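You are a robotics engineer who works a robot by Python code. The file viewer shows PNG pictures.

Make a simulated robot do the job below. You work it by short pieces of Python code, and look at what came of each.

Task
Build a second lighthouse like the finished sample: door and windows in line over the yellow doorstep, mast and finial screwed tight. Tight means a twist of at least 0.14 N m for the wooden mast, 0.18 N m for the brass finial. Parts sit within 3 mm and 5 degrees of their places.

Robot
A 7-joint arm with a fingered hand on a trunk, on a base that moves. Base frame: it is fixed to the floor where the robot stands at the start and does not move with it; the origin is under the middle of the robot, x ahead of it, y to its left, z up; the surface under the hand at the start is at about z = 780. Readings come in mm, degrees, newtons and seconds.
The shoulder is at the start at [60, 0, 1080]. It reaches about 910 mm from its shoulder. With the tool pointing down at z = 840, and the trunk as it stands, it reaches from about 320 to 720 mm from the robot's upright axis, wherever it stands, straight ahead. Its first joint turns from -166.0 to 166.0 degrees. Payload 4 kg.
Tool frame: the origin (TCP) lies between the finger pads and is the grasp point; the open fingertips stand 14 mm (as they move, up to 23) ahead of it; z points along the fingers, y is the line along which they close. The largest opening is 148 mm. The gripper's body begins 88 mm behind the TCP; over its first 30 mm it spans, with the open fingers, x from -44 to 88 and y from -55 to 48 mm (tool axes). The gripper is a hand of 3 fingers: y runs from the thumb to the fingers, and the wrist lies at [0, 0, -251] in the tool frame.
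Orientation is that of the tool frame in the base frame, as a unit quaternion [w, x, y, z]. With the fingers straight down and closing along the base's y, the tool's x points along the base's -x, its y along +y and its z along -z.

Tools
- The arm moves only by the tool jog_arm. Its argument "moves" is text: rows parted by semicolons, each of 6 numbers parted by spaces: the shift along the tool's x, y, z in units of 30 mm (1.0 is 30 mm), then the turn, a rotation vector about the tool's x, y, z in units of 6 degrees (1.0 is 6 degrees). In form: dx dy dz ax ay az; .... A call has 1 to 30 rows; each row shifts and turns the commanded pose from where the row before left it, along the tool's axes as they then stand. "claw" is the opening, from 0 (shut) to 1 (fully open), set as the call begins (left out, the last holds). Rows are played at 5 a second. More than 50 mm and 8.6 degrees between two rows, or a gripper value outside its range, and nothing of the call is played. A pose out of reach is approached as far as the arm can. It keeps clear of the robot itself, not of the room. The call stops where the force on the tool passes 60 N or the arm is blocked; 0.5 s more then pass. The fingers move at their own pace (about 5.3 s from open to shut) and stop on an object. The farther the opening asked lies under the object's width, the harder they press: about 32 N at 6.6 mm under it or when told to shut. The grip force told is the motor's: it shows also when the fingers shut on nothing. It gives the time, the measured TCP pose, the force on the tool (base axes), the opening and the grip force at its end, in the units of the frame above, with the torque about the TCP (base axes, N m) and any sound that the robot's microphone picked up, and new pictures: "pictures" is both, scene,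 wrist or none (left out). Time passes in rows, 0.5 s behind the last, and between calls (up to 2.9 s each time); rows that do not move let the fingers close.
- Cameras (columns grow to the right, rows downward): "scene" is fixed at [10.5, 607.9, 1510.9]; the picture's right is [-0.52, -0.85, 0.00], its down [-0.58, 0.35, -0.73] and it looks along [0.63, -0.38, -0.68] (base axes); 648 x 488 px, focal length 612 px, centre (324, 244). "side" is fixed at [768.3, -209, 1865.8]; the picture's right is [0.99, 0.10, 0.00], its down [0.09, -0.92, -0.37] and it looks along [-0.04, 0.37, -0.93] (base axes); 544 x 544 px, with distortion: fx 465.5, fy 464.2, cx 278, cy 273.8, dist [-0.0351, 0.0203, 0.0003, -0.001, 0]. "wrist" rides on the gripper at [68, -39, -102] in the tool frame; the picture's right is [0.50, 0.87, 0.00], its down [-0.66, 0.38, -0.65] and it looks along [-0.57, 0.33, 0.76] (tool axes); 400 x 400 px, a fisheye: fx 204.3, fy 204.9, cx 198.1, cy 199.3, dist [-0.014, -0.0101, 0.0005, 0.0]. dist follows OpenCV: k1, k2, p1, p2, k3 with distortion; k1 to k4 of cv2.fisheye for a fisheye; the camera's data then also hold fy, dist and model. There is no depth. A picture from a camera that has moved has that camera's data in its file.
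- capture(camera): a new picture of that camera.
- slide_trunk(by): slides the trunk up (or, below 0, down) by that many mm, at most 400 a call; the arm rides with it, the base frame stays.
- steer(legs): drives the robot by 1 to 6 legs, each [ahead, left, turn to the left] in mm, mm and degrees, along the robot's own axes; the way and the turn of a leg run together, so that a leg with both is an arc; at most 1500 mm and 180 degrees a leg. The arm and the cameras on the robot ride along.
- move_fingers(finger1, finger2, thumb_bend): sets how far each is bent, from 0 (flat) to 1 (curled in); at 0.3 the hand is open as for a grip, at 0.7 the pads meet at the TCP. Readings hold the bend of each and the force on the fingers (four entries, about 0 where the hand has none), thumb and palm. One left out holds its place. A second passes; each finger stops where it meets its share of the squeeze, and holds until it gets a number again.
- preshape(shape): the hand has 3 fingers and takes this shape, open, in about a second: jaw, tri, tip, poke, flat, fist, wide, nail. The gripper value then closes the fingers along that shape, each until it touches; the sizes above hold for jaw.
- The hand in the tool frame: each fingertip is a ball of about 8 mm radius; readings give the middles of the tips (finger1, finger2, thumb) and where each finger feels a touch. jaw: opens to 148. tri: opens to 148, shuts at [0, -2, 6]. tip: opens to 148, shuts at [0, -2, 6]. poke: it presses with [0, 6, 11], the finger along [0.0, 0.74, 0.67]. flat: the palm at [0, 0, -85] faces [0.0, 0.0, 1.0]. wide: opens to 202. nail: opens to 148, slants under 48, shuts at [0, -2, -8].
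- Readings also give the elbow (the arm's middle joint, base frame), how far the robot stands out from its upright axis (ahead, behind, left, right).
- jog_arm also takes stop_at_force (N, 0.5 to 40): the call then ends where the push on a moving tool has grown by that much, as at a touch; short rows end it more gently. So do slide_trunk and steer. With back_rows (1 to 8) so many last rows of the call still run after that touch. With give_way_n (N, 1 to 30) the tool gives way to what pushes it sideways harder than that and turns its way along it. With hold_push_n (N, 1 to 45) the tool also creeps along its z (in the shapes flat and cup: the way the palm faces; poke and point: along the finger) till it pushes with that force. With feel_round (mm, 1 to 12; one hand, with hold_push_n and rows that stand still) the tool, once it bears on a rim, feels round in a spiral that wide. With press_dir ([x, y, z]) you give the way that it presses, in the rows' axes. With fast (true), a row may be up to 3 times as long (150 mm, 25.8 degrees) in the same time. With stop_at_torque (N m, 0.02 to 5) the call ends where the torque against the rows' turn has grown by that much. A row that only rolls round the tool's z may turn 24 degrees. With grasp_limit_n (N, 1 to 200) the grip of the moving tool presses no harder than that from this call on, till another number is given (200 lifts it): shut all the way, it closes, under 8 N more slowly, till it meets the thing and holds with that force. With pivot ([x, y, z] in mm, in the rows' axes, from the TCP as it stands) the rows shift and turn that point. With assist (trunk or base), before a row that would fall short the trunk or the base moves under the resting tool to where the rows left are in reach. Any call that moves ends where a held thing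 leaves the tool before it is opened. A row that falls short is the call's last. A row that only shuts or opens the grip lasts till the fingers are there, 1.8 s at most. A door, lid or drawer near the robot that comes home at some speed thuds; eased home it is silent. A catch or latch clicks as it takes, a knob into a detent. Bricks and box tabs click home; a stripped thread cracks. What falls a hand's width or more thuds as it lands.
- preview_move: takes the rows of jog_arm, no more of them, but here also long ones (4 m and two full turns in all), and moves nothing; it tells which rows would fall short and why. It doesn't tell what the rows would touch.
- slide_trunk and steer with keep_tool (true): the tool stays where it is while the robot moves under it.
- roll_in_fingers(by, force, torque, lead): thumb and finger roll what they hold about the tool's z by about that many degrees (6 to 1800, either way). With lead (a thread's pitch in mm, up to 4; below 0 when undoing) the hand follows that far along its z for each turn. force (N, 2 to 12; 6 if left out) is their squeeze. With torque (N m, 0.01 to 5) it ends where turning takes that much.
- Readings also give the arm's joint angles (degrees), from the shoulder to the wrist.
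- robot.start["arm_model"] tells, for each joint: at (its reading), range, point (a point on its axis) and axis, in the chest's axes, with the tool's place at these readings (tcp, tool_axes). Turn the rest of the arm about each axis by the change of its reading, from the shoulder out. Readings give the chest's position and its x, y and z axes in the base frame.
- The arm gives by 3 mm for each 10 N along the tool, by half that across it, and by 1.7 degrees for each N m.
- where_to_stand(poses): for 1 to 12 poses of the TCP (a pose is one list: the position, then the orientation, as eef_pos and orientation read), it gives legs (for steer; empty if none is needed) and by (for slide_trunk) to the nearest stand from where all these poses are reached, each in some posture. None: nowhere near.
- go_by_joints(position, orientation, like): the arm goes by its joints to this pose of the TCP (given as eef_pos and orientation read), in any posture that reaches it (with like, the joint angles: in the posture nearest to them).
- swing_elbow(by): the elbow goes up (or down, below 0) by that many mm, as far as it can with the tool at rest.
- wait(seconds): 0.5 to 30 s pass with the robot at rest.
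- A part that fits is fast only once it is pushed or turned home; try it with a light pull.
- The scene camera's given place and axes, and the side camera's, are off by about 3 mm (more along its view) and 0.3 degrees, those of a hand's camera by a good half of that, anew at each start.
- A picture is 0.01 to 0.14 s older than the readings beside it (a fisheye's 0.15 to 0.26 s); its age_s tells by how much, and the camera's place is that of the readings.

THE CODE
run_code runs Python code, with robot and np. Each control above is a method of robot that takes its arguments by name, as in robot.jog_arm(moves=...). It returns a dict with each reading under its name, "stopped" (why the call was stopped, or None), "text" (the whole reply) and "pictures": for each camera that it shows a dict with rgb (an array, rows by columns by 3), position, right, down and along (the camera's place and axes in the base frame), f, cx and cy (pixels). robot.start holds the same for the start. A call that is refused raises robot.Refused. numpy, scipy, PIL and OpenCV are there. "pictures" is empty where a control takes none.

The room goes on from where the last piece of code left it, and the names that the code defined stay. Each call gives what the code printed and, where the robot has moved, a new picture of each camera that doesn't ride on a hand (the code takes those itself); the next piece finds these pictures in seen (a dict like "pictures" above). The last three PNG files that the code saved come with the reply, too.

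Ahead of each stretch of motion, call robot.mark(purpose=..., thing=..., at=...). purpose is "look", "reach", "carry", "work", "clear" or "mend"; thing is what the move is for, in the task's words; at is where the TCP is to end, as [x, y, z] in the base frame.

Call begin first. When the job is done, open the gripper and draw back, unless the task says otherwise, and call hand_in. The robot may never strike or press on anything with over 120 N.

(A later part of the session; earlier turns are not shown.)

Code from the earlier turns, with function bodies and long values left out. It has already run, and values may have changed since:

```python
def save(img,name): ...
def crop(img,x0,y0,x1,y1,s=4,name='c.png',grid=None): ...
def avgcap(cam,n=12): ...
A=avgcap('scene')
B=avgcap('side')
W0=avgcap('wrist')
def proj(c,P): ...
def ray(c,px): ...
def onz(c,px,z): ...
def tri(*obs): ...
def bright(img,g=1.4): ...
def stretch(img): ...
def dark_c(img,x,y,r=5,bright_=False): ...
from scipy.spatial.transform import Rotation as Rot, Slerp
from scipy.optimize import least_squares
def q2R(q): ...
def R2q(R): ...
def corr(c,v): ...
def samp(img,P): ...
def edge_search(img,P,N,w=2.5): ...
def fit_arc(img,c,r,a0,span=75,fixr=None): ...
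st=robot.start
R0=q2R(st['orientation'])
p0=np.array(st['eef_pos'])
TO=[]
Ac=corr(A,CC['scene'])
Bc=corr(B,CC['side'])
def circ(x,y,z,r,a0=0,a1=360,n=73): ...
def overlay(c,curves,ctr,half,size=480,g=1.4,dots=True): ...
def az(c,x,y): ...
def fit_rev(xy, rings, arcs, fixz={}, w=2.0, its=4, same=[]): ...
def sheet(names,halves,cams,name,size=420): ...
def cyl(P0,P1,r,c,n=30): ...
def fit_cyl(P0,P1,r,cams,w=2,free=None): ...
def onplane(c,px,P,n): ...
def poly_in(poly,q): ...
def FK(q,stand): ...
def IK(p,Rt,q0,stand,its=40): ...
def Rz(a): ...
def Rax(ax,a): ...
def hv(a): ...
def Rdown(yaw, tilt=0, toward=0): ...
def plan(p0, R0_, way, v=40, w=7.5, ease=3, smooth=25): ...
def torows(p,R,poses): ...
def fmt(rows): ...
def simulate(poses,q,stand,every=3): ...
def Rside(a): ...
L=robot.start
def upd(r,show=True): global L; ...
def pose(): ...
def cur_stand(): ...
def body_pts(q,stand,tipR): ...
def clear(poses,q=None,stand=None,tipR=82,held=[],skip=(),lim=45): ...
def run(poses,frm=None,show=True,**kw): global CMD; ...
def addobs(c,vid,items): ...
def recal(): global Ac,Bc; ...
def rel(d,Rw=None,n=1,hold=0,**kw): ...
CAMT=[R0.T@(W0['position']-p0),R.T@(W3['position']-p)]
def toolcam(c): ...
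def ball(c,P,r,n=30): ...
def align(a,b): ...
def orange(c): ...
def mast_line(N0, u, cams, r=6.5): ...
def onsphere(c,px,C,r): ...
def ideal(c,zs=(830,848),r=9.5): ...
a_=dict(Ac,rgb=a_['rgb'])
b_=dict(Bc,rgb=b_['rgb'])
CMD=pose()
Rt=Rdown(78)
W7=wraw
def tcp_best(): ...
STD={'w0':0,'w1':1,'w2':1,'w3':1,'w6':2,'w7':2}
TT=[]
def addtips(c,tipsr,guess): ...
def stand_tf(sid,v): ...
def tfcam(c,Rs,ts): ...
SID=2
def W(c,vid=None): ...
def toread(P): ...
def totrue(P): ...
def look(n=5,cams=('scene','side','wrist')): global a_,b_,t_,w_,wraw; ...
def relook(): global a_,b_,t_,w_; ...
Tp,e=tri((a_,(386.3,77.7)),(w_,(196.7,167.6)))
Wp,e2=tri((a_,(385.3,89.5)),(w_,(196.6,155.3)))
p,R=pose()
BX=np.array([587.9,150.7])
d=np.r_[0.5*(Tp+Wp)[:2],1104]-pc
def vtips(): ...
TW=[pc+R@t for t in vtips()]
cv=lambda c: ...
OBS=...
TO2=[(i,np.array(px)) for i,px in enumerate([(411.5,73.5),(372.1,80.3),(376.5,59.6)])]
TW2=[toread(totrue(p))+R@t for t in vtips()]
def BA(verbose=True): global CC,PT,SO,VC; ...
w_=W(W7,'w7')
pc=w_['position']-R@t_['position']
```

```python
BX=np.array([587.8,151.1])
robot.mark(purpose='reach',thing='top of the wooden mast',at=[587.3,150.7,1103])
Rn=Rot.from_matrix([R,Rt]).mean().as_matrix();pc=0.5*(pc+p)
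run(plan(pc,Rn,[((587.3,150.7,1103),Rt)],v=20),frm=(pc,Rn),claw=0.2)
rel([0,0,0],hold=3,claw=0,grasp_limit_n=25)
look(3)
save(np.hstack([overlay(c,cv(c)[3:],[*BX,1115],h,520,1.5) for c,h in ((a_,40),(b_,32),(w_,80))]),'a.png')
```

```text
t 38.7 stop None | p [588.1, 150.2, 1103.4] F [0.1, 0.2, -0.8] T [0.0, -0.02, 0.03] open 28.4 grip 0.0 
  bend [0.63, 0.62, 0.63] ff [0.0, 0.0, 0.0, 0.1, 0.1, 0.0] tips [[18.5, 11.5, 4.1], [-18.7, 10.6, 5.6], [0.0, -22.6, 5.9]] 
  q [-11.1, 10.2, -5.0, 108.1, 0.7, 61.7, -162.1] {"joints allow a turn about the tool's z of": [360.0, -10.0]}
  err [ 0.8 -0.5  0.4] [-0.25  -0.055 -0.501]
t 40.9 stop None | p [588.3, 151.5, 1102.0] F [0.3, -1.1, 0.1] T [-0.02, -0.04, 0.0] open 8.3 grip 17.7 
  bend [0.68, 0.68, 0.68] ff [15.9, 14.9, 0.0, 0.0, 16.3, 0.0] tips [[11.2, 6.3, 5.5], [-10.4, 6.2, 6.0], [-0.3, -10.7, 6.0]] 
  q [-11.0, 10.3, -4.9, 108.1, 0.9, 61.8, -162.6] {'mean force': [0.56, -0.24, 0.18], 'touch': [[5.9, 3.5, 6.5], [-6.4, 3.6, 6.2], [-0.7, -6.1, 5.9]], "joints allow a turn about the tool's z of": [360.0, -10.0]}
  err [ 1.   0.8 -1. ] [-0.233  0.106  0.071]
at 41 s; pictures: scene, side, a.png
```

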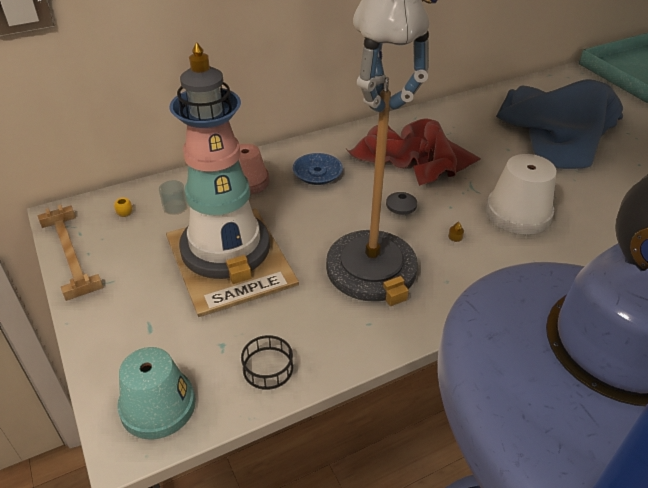

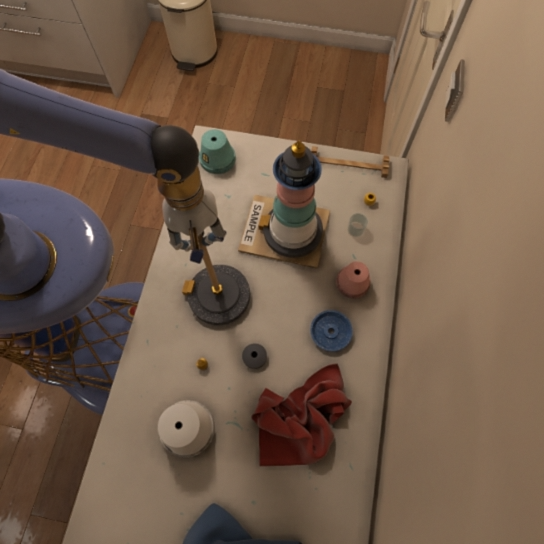

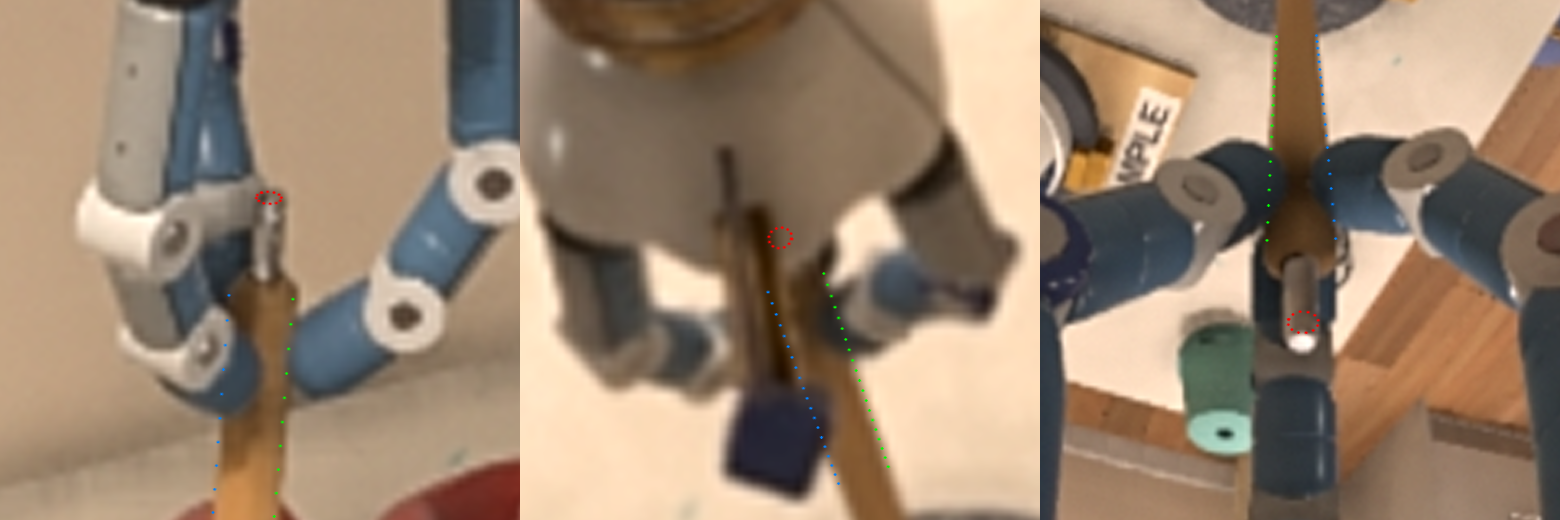

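```python
robot.mark(purpose='work',thing='wooden mast',at=[587.5,151,1098])
def roll(deg,step=16,pre=0,post=0,show=True,**kw):
    global CMD
    n=int(np.ceil(abs(deg)/step));rows=[np.zeros(6)]*pre+[np.array([0,0,0,0,0,deg/n/6])]*n+[np.zeros(6)]*post
    r=upd(robot.jog_arm(moves=fmt(rows),**kw),show);CMD=pose();return r
roll(75,15,pre=1,hold_push_n=3,stop_at_torque=0.15)
look(8)
crop(bright(w_['rgb']),0,0,400,400,3,'a.png',20)
save(stretch(overlay(w_,[],[750.6,342,1085],40,900,1.2)),'b.png')
```

```text
t 42.6 stop None | p [589.6, 150.4, 1100.8] F [1.4, -1.7, 5.0] T [0.03, -0.02, -0.01] open 8.5 grip 24.7 
  bend [0.68, 0.69, 0.68] ff [25.1, 22.2, 0.0, 0.0, 25.6, 0.0] tips [[11.4, 4.8, 5.0], [-8.5, 6.8, 5.4], [0.5, -10.2, 5.6]] 
  q [-16.5, 10.5, -11.2, 108.3, 2.2, 61.5, -88.5] {'touch': [[7.8, 2.0, 4.5], [-4.6, 3.7, 4.9], [0.0, -5.7, 4.8]], "joints allow a turn about the tool's z of": [270.0, -80.0]}
at 43 s; pictures: scene, side, a.png, b.png
```

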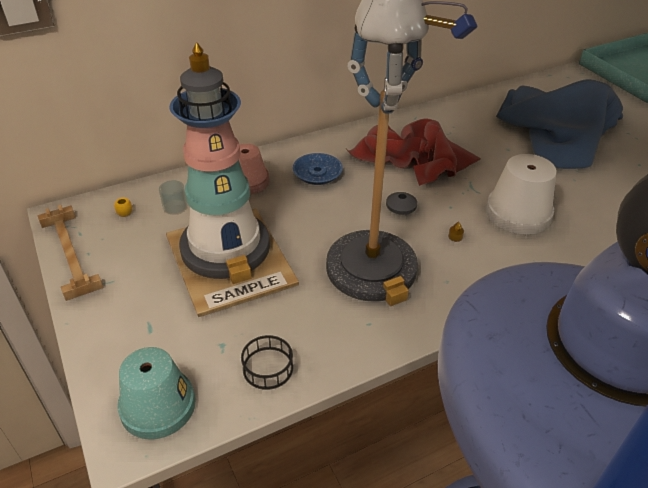

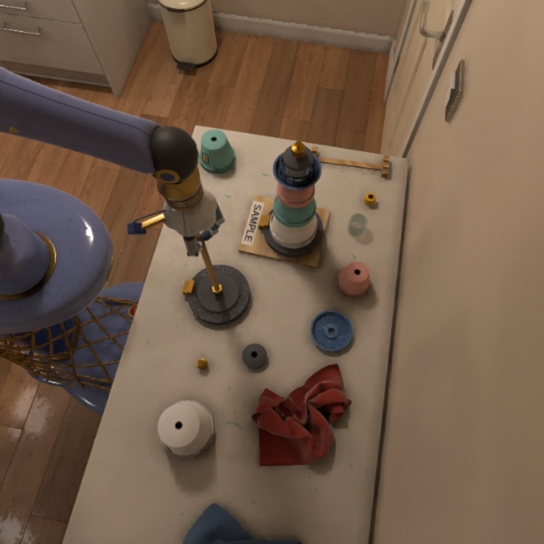

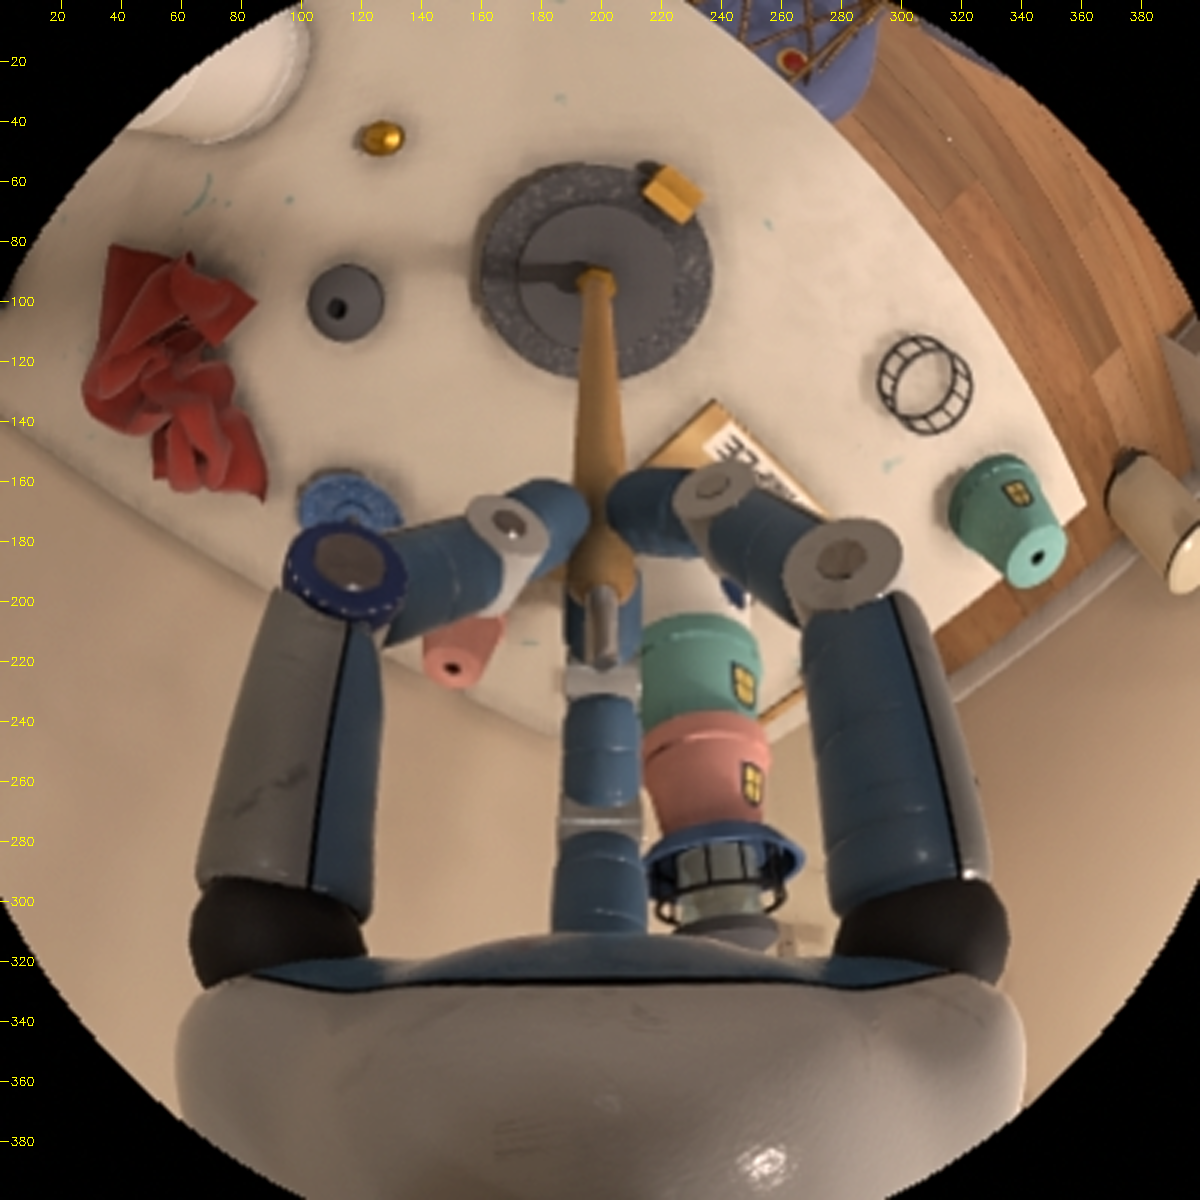

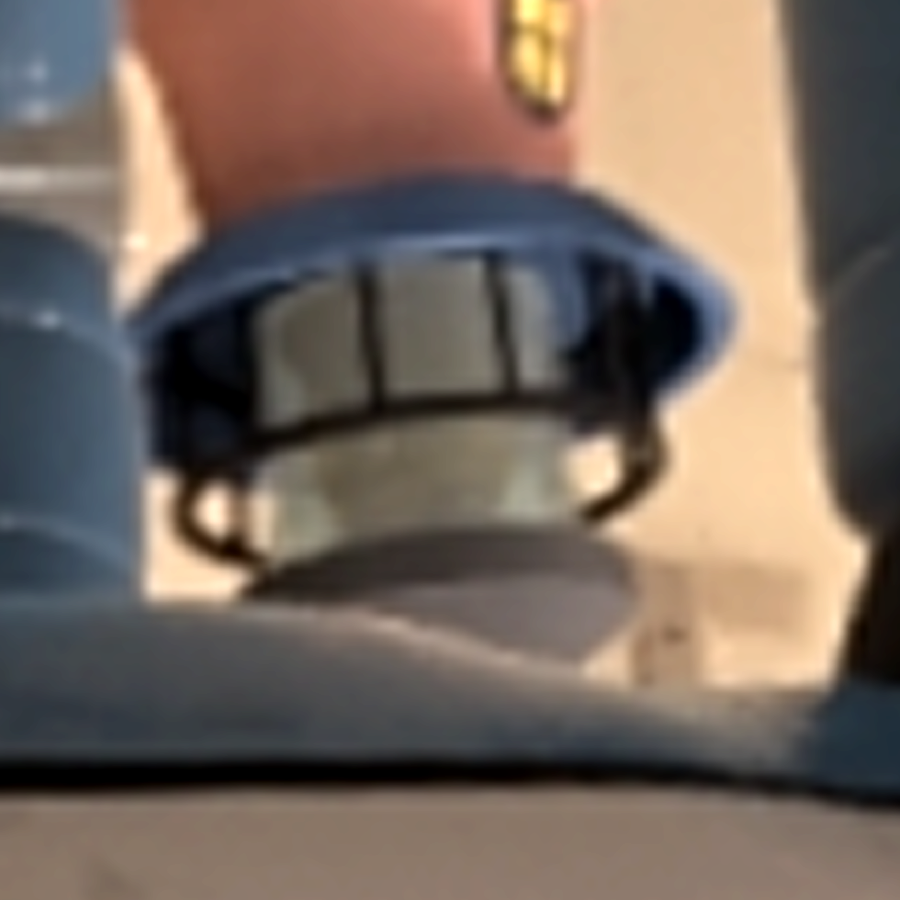

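```python
W8=wraw;A8=a_
roll(255,17,hold_push_n=3,stop_at_torque=0.15,grasp_limit_n=18)
look(3)
def mastview(name='a.png'):
    save(np.vstack([np.hstack([overlay(c,ideal(c,(814,835))[:-1]+[circ(*BX,1130,2.5,n=13)],[*BX,z],h,480,1.7) for c,h in ((a_,25),(b_,20),(w_,42))]) for z in (825,1115)]),name)
mastview()
```

```text
t 46.1 stop None | p [587.7, 150.2, 1100.5] F [1.0, 0.3, 3.0] T [0.03, -0.01, 0.01] open 8.4 grip 17.3 
  bend [0.68, 0.68, 0.68] ff [17.3, 18.0, 0.1, 0.1, 19.6, 0.0] tips [[11.0, 6.2, 5.6], [-10.7, 5.7, 6.2], [0.2, -9.8, 6.2]] 
  q [-39.0, 12.7, -36.9, 108.2, 8.4, 61.9, 160.9] {'touch': [[6.5, 2.7, 5.2], [-5.8, 4.4, 5.5], [-0.7, -6.4, 5.8]], "joints allow a turn about the tool's z of": [10.0, -340.0]}
at 46 s; pictures: scene, side, a.png
```

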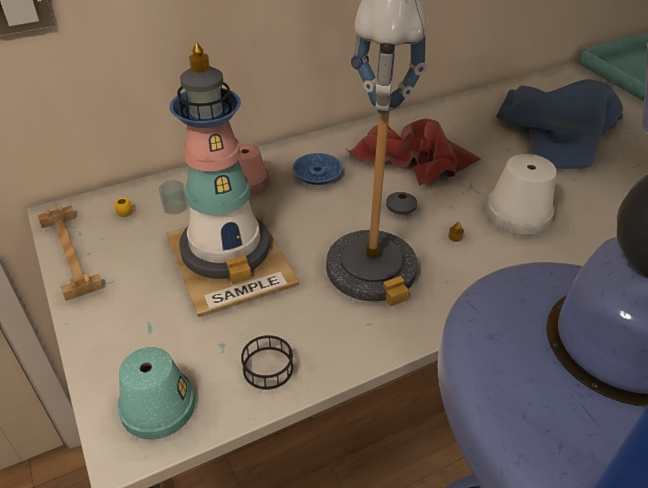

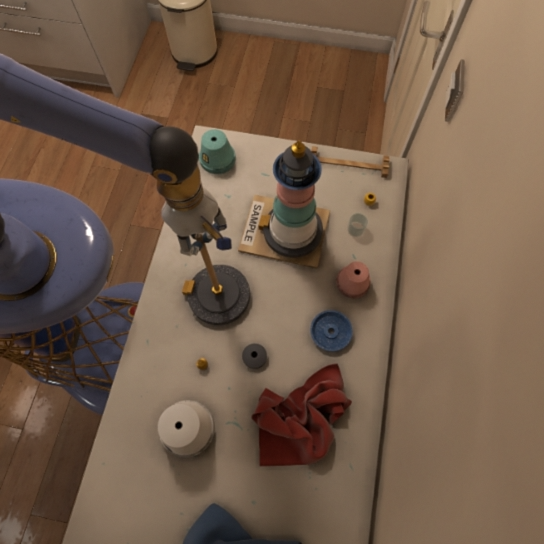

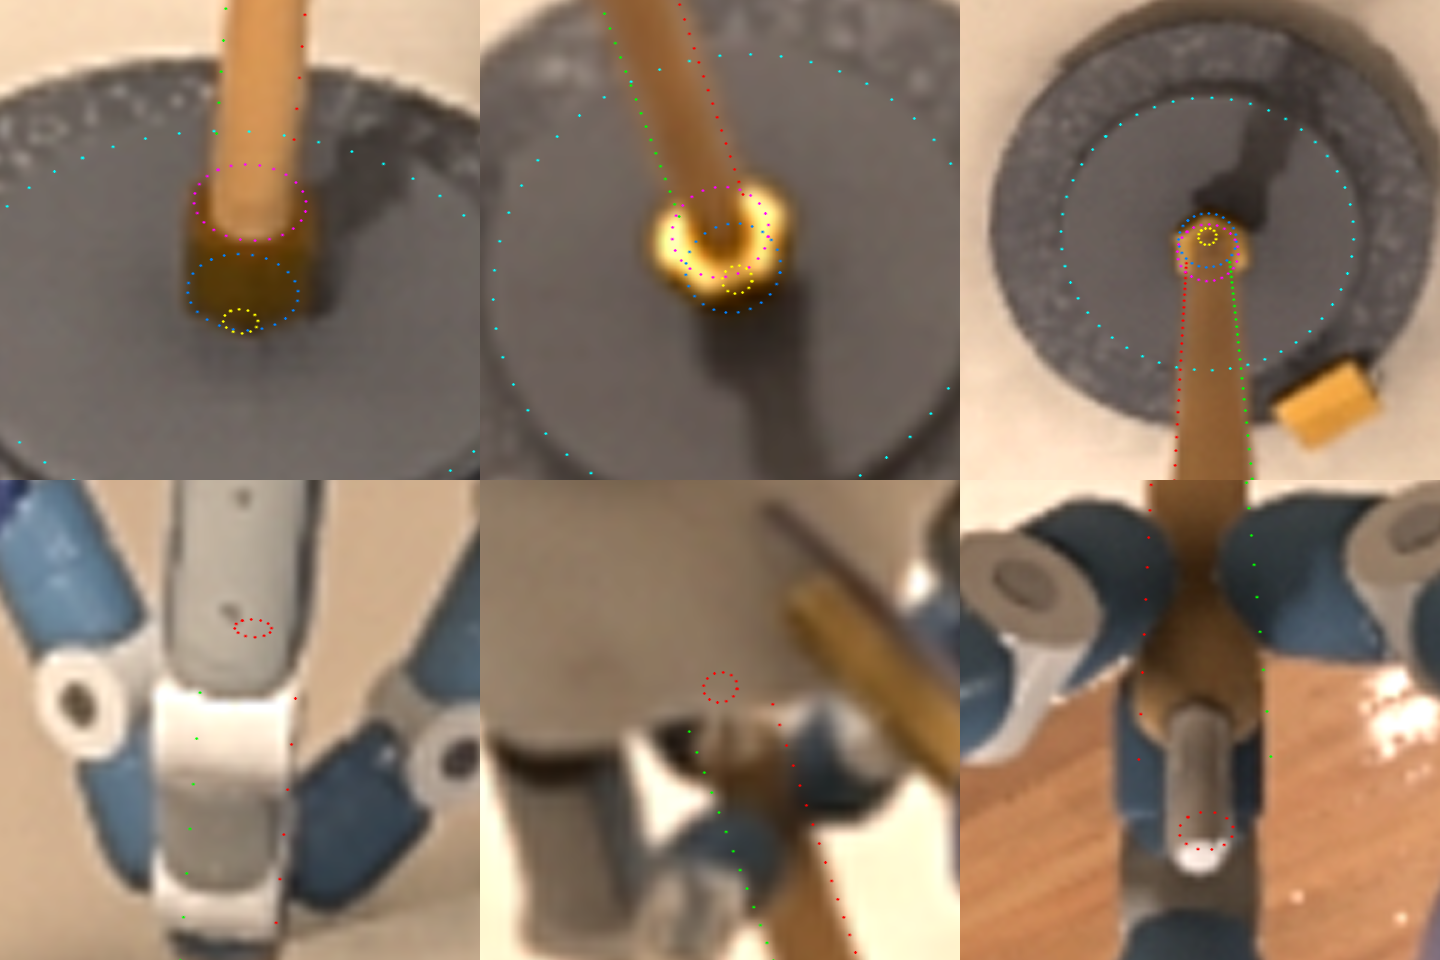

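```python
def stroke(op=0.17,tq=0.13,push=3,g=18):
    roll(-330,24,pre=1,claw=op,show=False)
    if L['stopped']: print(L['text']);return L
    r=upd(robot.jog_arm(moves='0 0 0 0 0 0',claw=0,grasp_limit_n=g),False);print('closed',r['finger forces'],r['joint angles'])
    return roll(330,17,hold_push_n=push,stop_at_torque=tq)
for k in range(2):
    r=stroke()
    if r['stopped']: break
look(3);mastview()
```

```text
closed [11.7, 11.4, 0.0, 0.0, 11.9, 0.0] [-2.6, 10.6, 4.4, 108.3, -0.9, 61.4, -160.8]
t 57.5 stop None | p [588.2, 151.2, 1097.0] F [-0.1, -0.6, 4.2] T [-0.01, 0.0, 0.03] open 12.3 grip 18.0 
  bend [0.69, 0.69, 0.67] ff [16.2, 16.3, 0.0, 0.1, 16.9, 0.0] tips [[10.1, 5.4, 5.2], [-10.0, 5.3, 4.1], [-0.4, -10.9, 4.8]] 
  q [-31.5, 11.7, -28.2, 108.9, 6.4, 60.7, 162.6] {'touch': [[5.7, 4.1, 4.6], [-6.4, 2.9, 3.5], [0.2, -5.6, 4.7]], "joints allow a turn about the tool's z of": [10.0, -340.0]}
closed [16.6, 16.5, 0.0, 0.0, 17.2, 0.0] [2.8, 11.0, 10.6, 108.7, -2.5, 60.9, -159.4]
t 68.2 stop None | p [588.1, 150.4, 1092.7] F [0.0, 0.5, 2.2] T [-0.01, 0.01, 0.0] open 8.7 grip 18.5 
  bend [0.68, 0.68, 0.68] ff [17.2, 17.0, 0.1, 0.0, 17.6, 0.0] tips [[10.3, 5.4, 5.3], [-9.7, 5.8, 5.3], [0.4, -11.4, 5.3]] 
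  q [-27.4, 11.8, -23.5, 108.9, 5.2, 60.5, 163.7] {'touch': [[5.9, 3.3, 4.7], [-6.1, 4.6, 5.5], [-0.3, -5.6, 6.0]], "joints allow a turn about the tool's z of": [10.0, -340.0]}
at 68 s; pictures: scene, side, a.png
```

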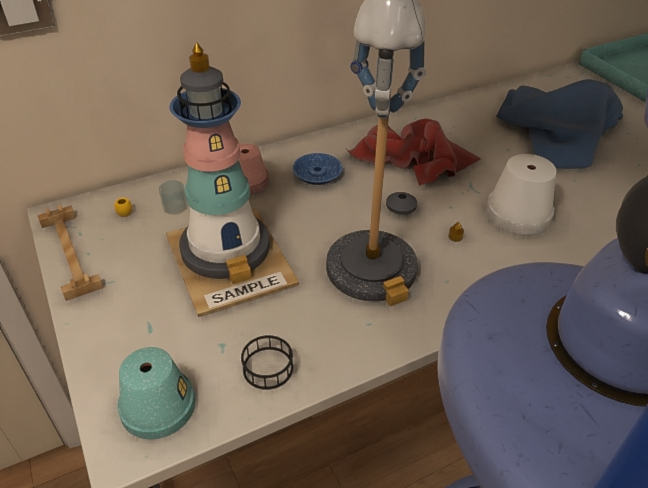

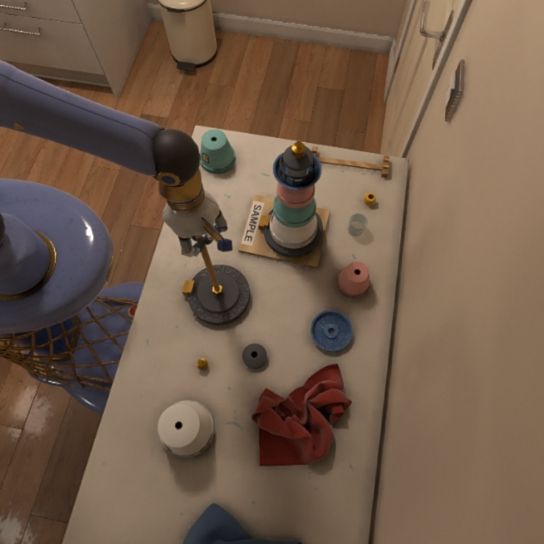

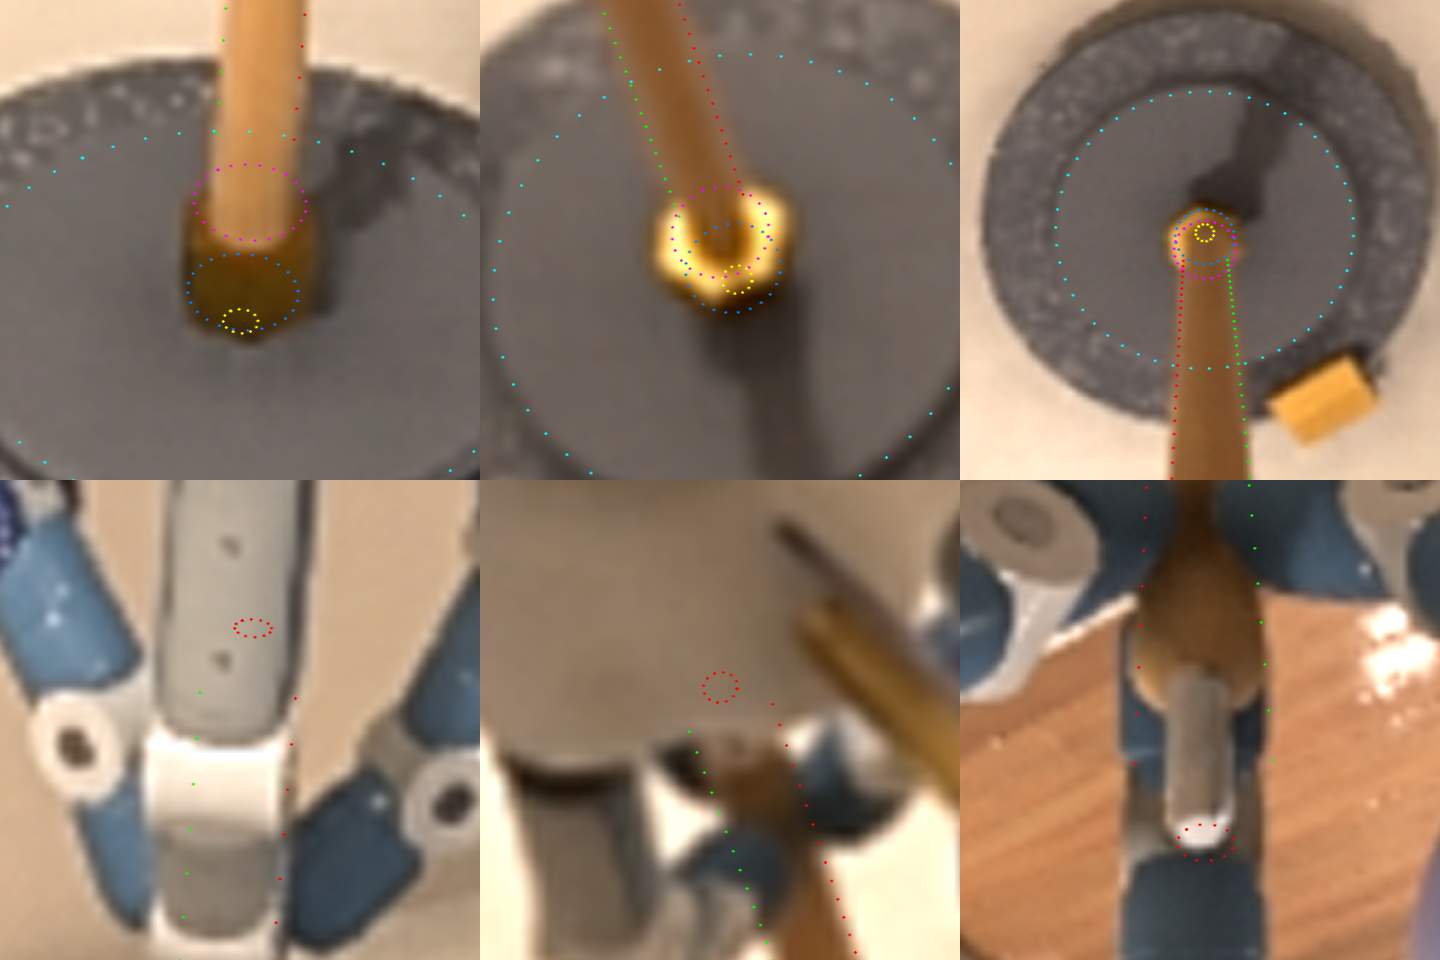

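```python
for k in range(3):
    r=stroke()
    if r['stopped']: break
look(3);mastview()
```

```text
closed [16.6, 15.3, 0.0, 0.0, 15.3, 0.0] [6.3, 11.5, 14.5, 109.1, -3.3, 60.2, -158.6]
t 79.4 stop None | p [587.1, 150.6, 1089.6] F [0.4, 0.7, 2.6] T [0.01, -0.01, 0.01] open 9.6 grip 17.4 
  bend [0.68, 0.68, 0.67] ff [17.1, 16.8, 0.0, 0.1, 17.2, 0.0] tips [[9.5, 4.1, 5.2], [-10.4, 5.8, 4.8], [-0.1, -12.5, 5.0]] 
  q [-25.4, 11.8, -21.3, 109.5, 4.9, 59.5, 164.2] {'touch': [[5.6, 3.2, 6.4], [-6.5, 2.3, 5.3], [0.4, -7.6, 4.8]], "joints allow a turn about the tool's z of": [10.0, -350.0]}
closed [15.3, 14.8, 0.0, 0.0, 15.8, 0.0] [8.8, 11.8, 17.4, 109.8, -4.3, 59.1, -157.7]
t 90.4 stop stopped in row 18: the held thing left the tool; the commanded pose is now the measured one | p [588.8, 149.0, 1081.5] F [1.1, -1.6, -0.1] T [-0.01, -0.01, 0.0] open 0.0 grip 17.7 
  bend [0.7, 0.7, 0.7] ff [0.0, 0.0, 0.0, 0.0, 0.1, 0.1] tips [[6.2, 4.1, 7.5], [-5.9, 4.8, 6.1], [0.1, -5.7, 6.0]] 
  q [-18.1, 12.0, -13.2, 109.9, 3.2, 58.6, 107.9] {"joints allow a turn about the tool's z of": [70.0, -290.0], 'stopped in row 18': 'the held thing left the tool; the commanded pose is now the measured one'}
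at 90 s; pictures: scene, side, a.png
```

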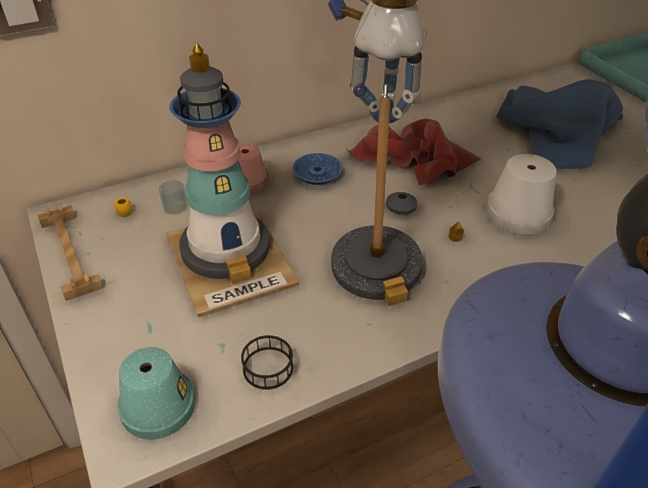

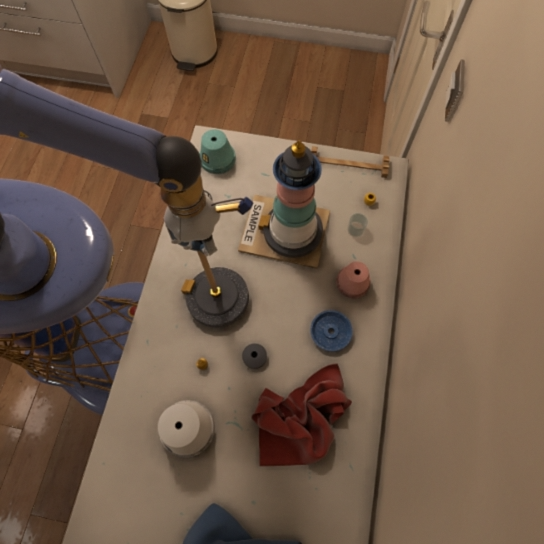

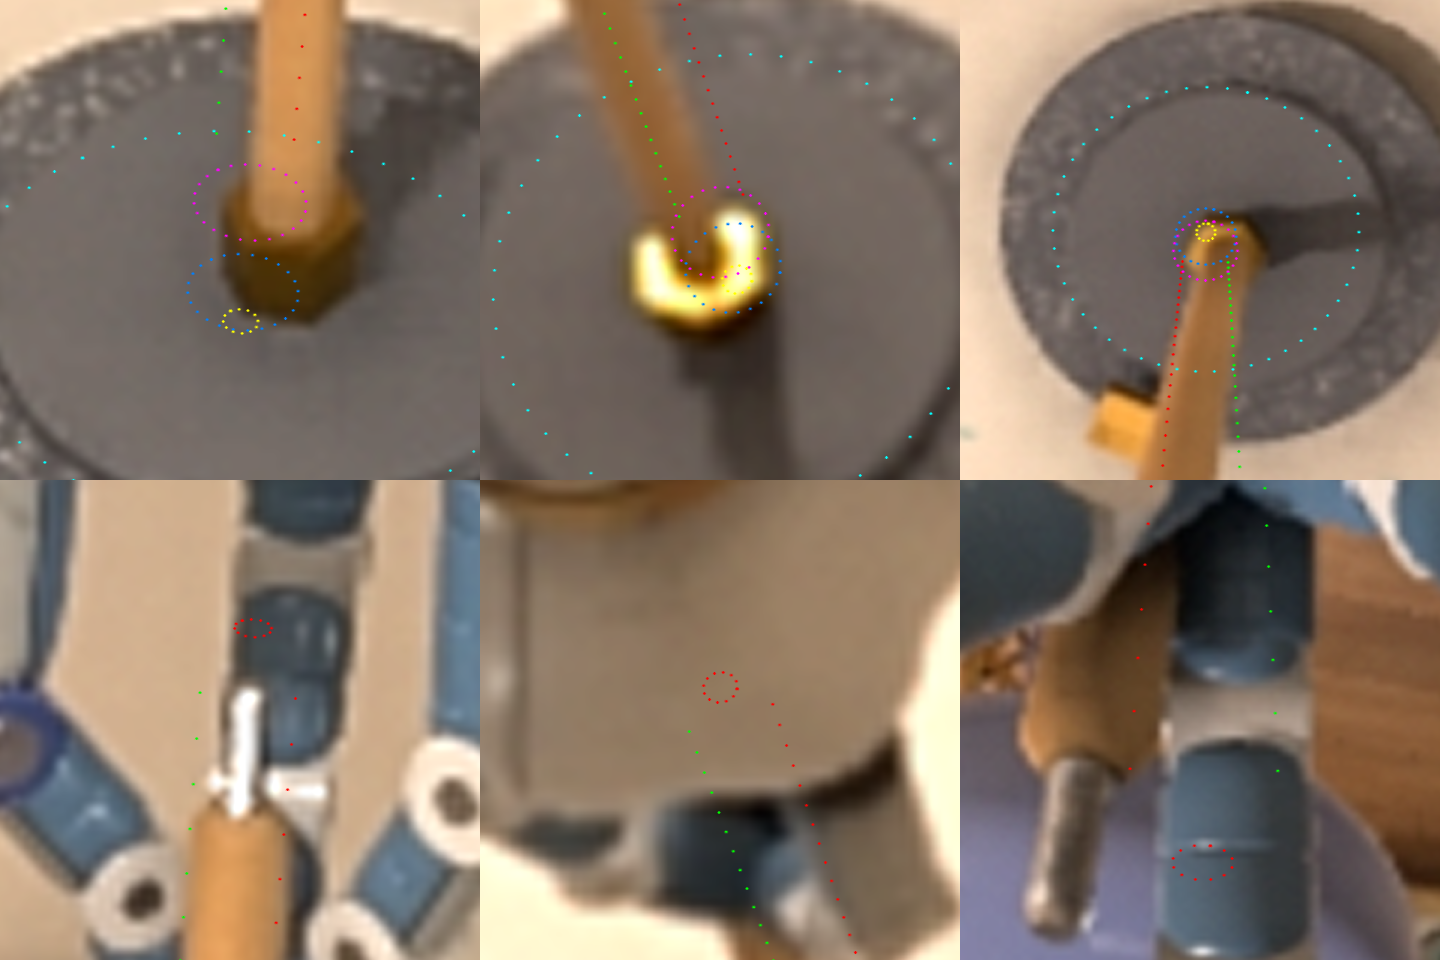

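```python
print(L['text'])
look(6)
save(np.vstack([np.hstack([crop(bright(a_['rgb']),355,70,415,110,10,None,10),crop(bright(w_['rgb']),150,225,210,265,10,None,10)]),np.hstack([crop(bright(a_['rgb']),345,225,405,265,10,None,10),crop(bright(w_['rgb']),170,75,230,115,10,None,10)])]),'a.png')
save(np.hstack([crop(bright(A['rgb']),315,215,435,315,6,None,10),crop(bright(a_['rgb']),315,215,435,315,6,None,10)]),'b.png')
crop(bright(w_['rgb']),0,0,400,400,3,'c.png',20)
```

```text
time_s: 90.4
eef_pos: [588.8, 149.0, 1081.5]
orientation: [0.001, 0.992, -0.129, -0.001]
ft_force: [1.1, -1.6, -0.1]
torque: [-0.01, -0.01, 0.0]
opening: 0.0
finger_force: 17.7
shape: jaw
bend: [0.7, 0.7, 0.7]
finger forces: [0.0, 0.0, 0.0, 0.0, 0.1, 0.1]
fingertips: [[6.2, 4.1, 7.5], [-5.9, 4.8, 6.1], [0.1, -5.7, 6.0]]
joint angles: [-18.1, 12.0, -13.2, 109.9, 3.2, 58.6, 107.9]
elbow: [295.4, 132.8, 1472.6]
joints allow a turn about the tool's z of: [70.0, -290.0]
trunk travel left (down, up): [-585.0, 5.0]
robot x, y, heading: [131.3, 106.2, -0.2]
stands out: [560.0, 329.0, 332.0, 290.0]
chest position: [133.0, 107.6, 1149.2]
chest axes: [[1.0, -0.0052, -0.0002], [0.0052, 1.0, 0.0002], [0.0002, -0.0002, 1.0]]
stopped in row 18: the held thing left the tool; the commanded pose is now the measured one
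at 90 s; pictures: a.png, b.png, c.png
```

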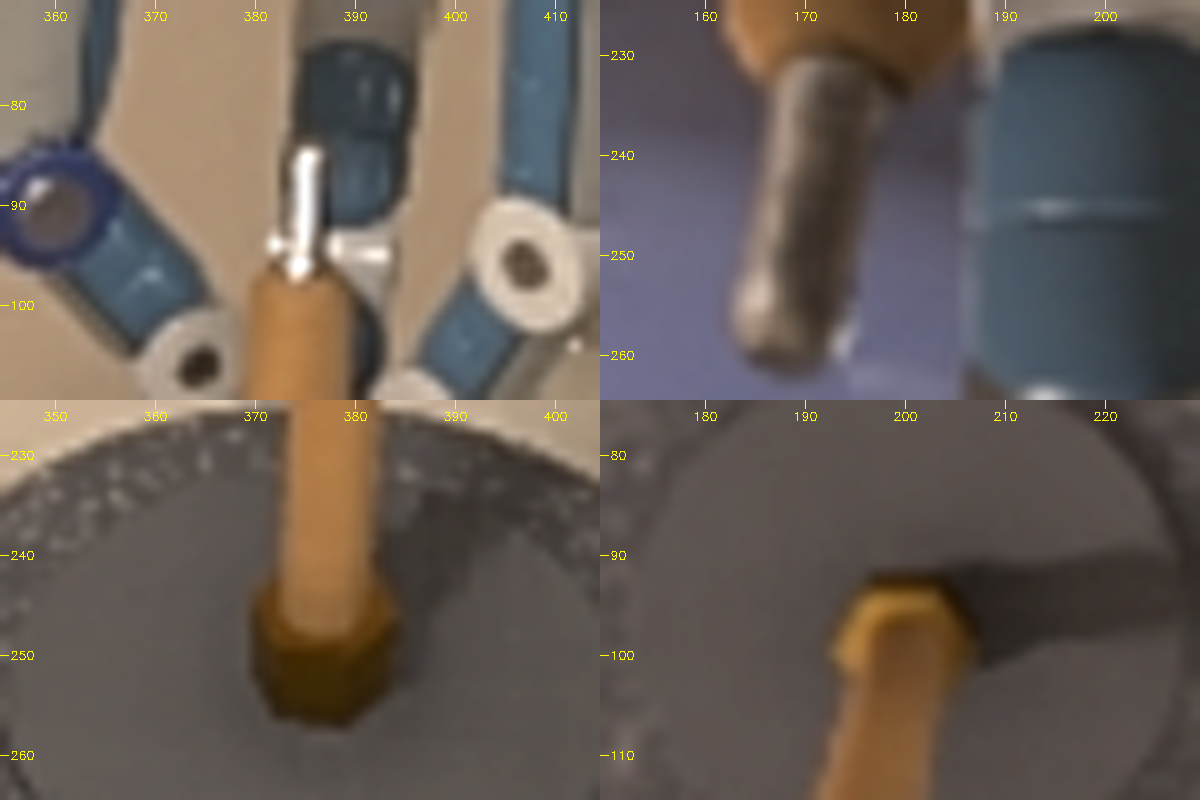

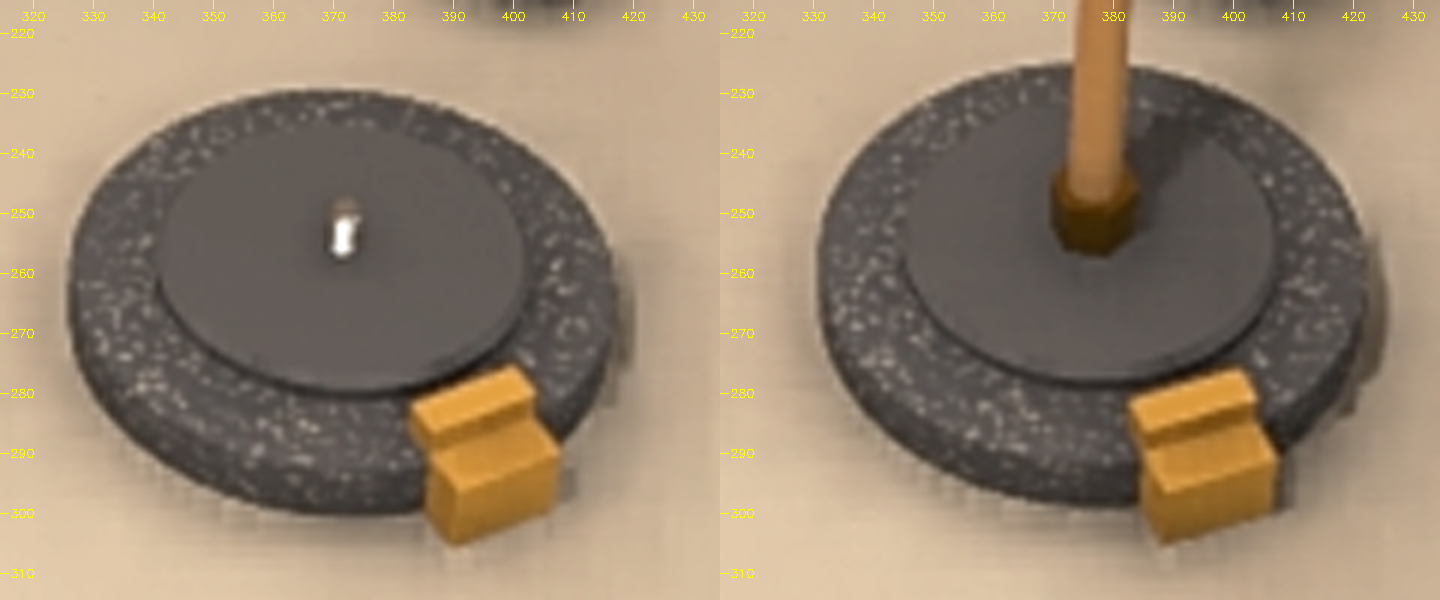

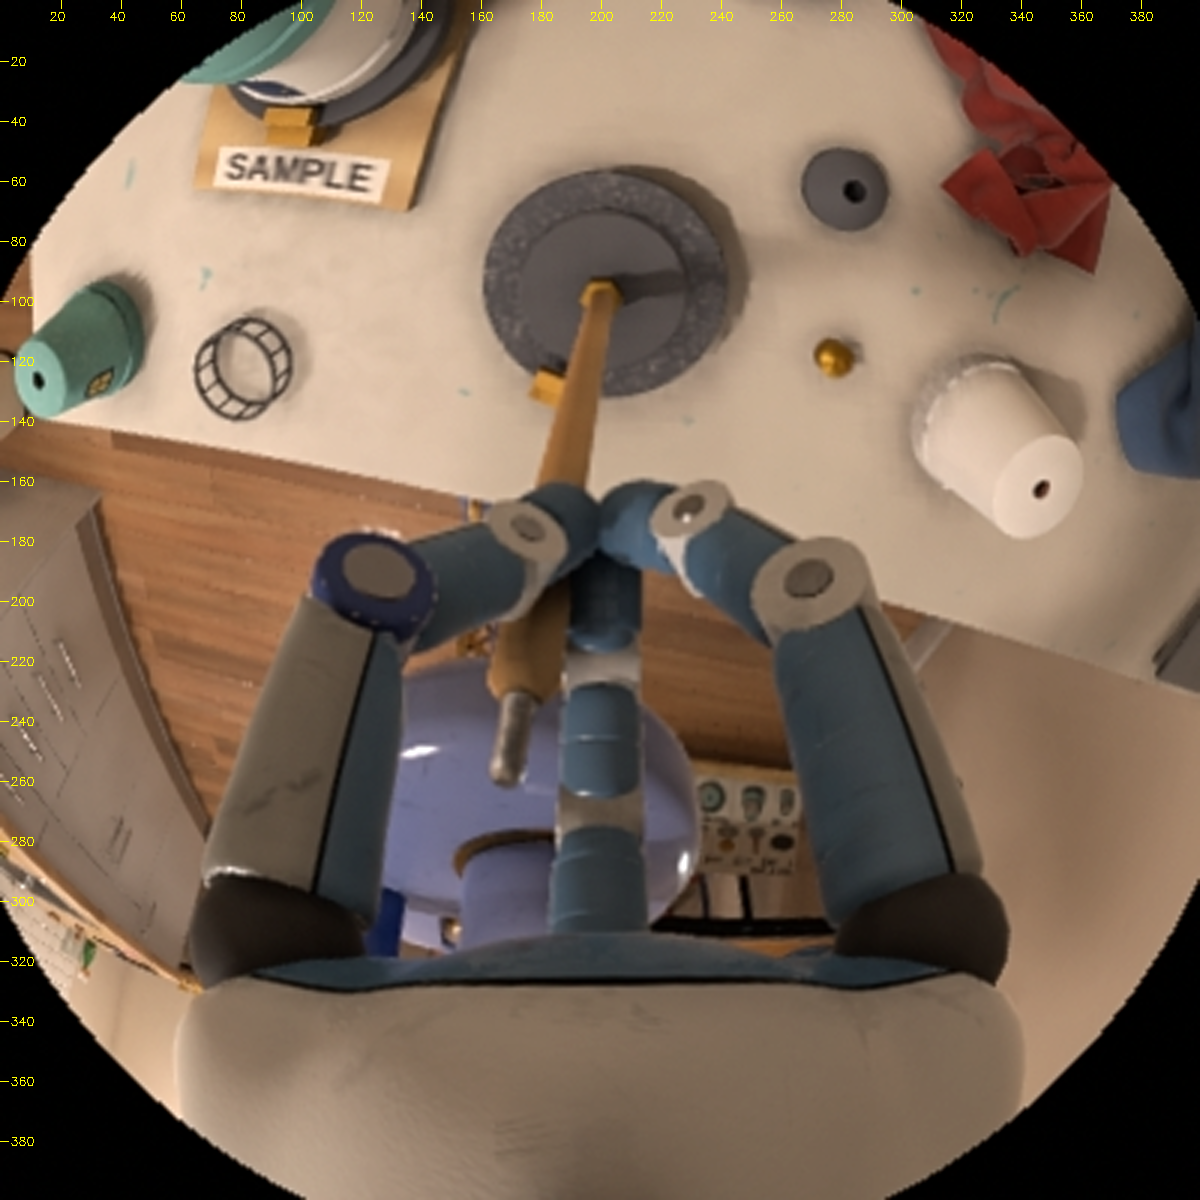

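```python
Tp,e=tri((a_,(385.4,85)),(w_,(168,257.5)));Np,e2=tri((a_,(376.9,245.6)),(w_,(199.8,99.8)));print(Tp,e,Np,e2)
u=(Tp-Np)/np.linalg.norm(Tp-Np);print(u,np.degrees(np.arccos(u[2])))
p,R=pose();h=u[:2]/np.linalg.norm(u[:2]);tilt=np.arccos(u[2])
flat_xy=Np[:2]-u[:2]*49;at_tip=Np+u*(p[2]-6-Np[2]);print('flat',flat_xy,'at tips',at_tip,'needs',flat_xy-at_tip[:2])
```

```text
[ 574.464  161.491 1128.869] [array([-0.06,  0.04]), array([0.12, 0.12])] [585.644 144.246 831.005] [array([-0.29,  0.04]), array([0.19, 0.19])]
[-0.037  0.058  0.998] 3.947088126749922
flat [587.478 141.415] at tips [ 576.489  158.368 1074.92 ] needs [ 10.989 -16.953]
at 90 s; pictures: none, as the robot has not moved
```

```python
robot.mark(purpose='mend',thing='wooden mast and base',at=[587.5,141.4,1097])
CMD=pose()
rel([11.8,-18.2,0],n=7,hold=2)
rel([0,0,0],hold=0,claw=0.3)
look(6)
save(np.vstack([np.hstack([crop(bright(a_['rgb']),365,65,425,105,10,None,10),crop(bright(w_['rgb']),140,225,200,265,10,None,10)]),np.hstack([crop(bright(a_['rgb']),345,225,405,265,10,None,10),crop(bright(w_['rgb']),160,75,220,115,10,None,10)])]),'a.png')
save(np.hstack([crop(bright(A['rgb']),315,215,435,315,6,None,10),crop(bright(a_['rgb']),315,215,435,315,6,None,10)]),'b.png')
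```

```text
t 93.2 stop None | p [600.0, 130.5, 1082.0] F [1.4, -1.6, -0.8] T [0.03, 0.0, 0.05] open 0.0 grip 3.3 
  bend [0.7, 0.7, 0.7] ff [0.0, 0.0, 0.1, 0.1, 0.0, 0.0] tips [[6.2, 4.1, 7.5], [-5.9, 4.8, 6.1], [-0.4, -6.9, 6.2]] 
  q [-15.9, 13.6, -14.1, 107.9, 3.9, 59.2, 104.7] {'mean force': [0.17, -0.3, 0.1], "joints allow a turn about the tool's z of": [70.0, -290.0]}
  err [-0.6 -0.3  0.5] [ 0.114 -0.015 -0.   ]
t 94.5 stop None | p [600.1, 130.6, 1081.6] F [0.1, 0.9, 0.7] T [-0.02, -0.01, -0.01] open 46.7 grip 0.1 
  bend [0.58, 0.58, 0.57] ff [0.0, 0.0, 0.1, 0.1, 0.0, 0.1] tips [[26.2, 16.3, 5.9], [-27.0, 15.7, 5.3], [0.0, -30.1, 5.3]] 
  q [-15.9, 13.6, -14.1, 107.9, 3.9, 59.1, 104.7] {'mean force': [0.12, -0.06, 0.1], "joints allow a turn about the tool's z of": [70.0, -290.0]}
  err [-0.5 -0.2  0.1] [ 0.114 -0.015 -0.   ]
at 94 s; pictures: scene, side, a.png, b.png
```

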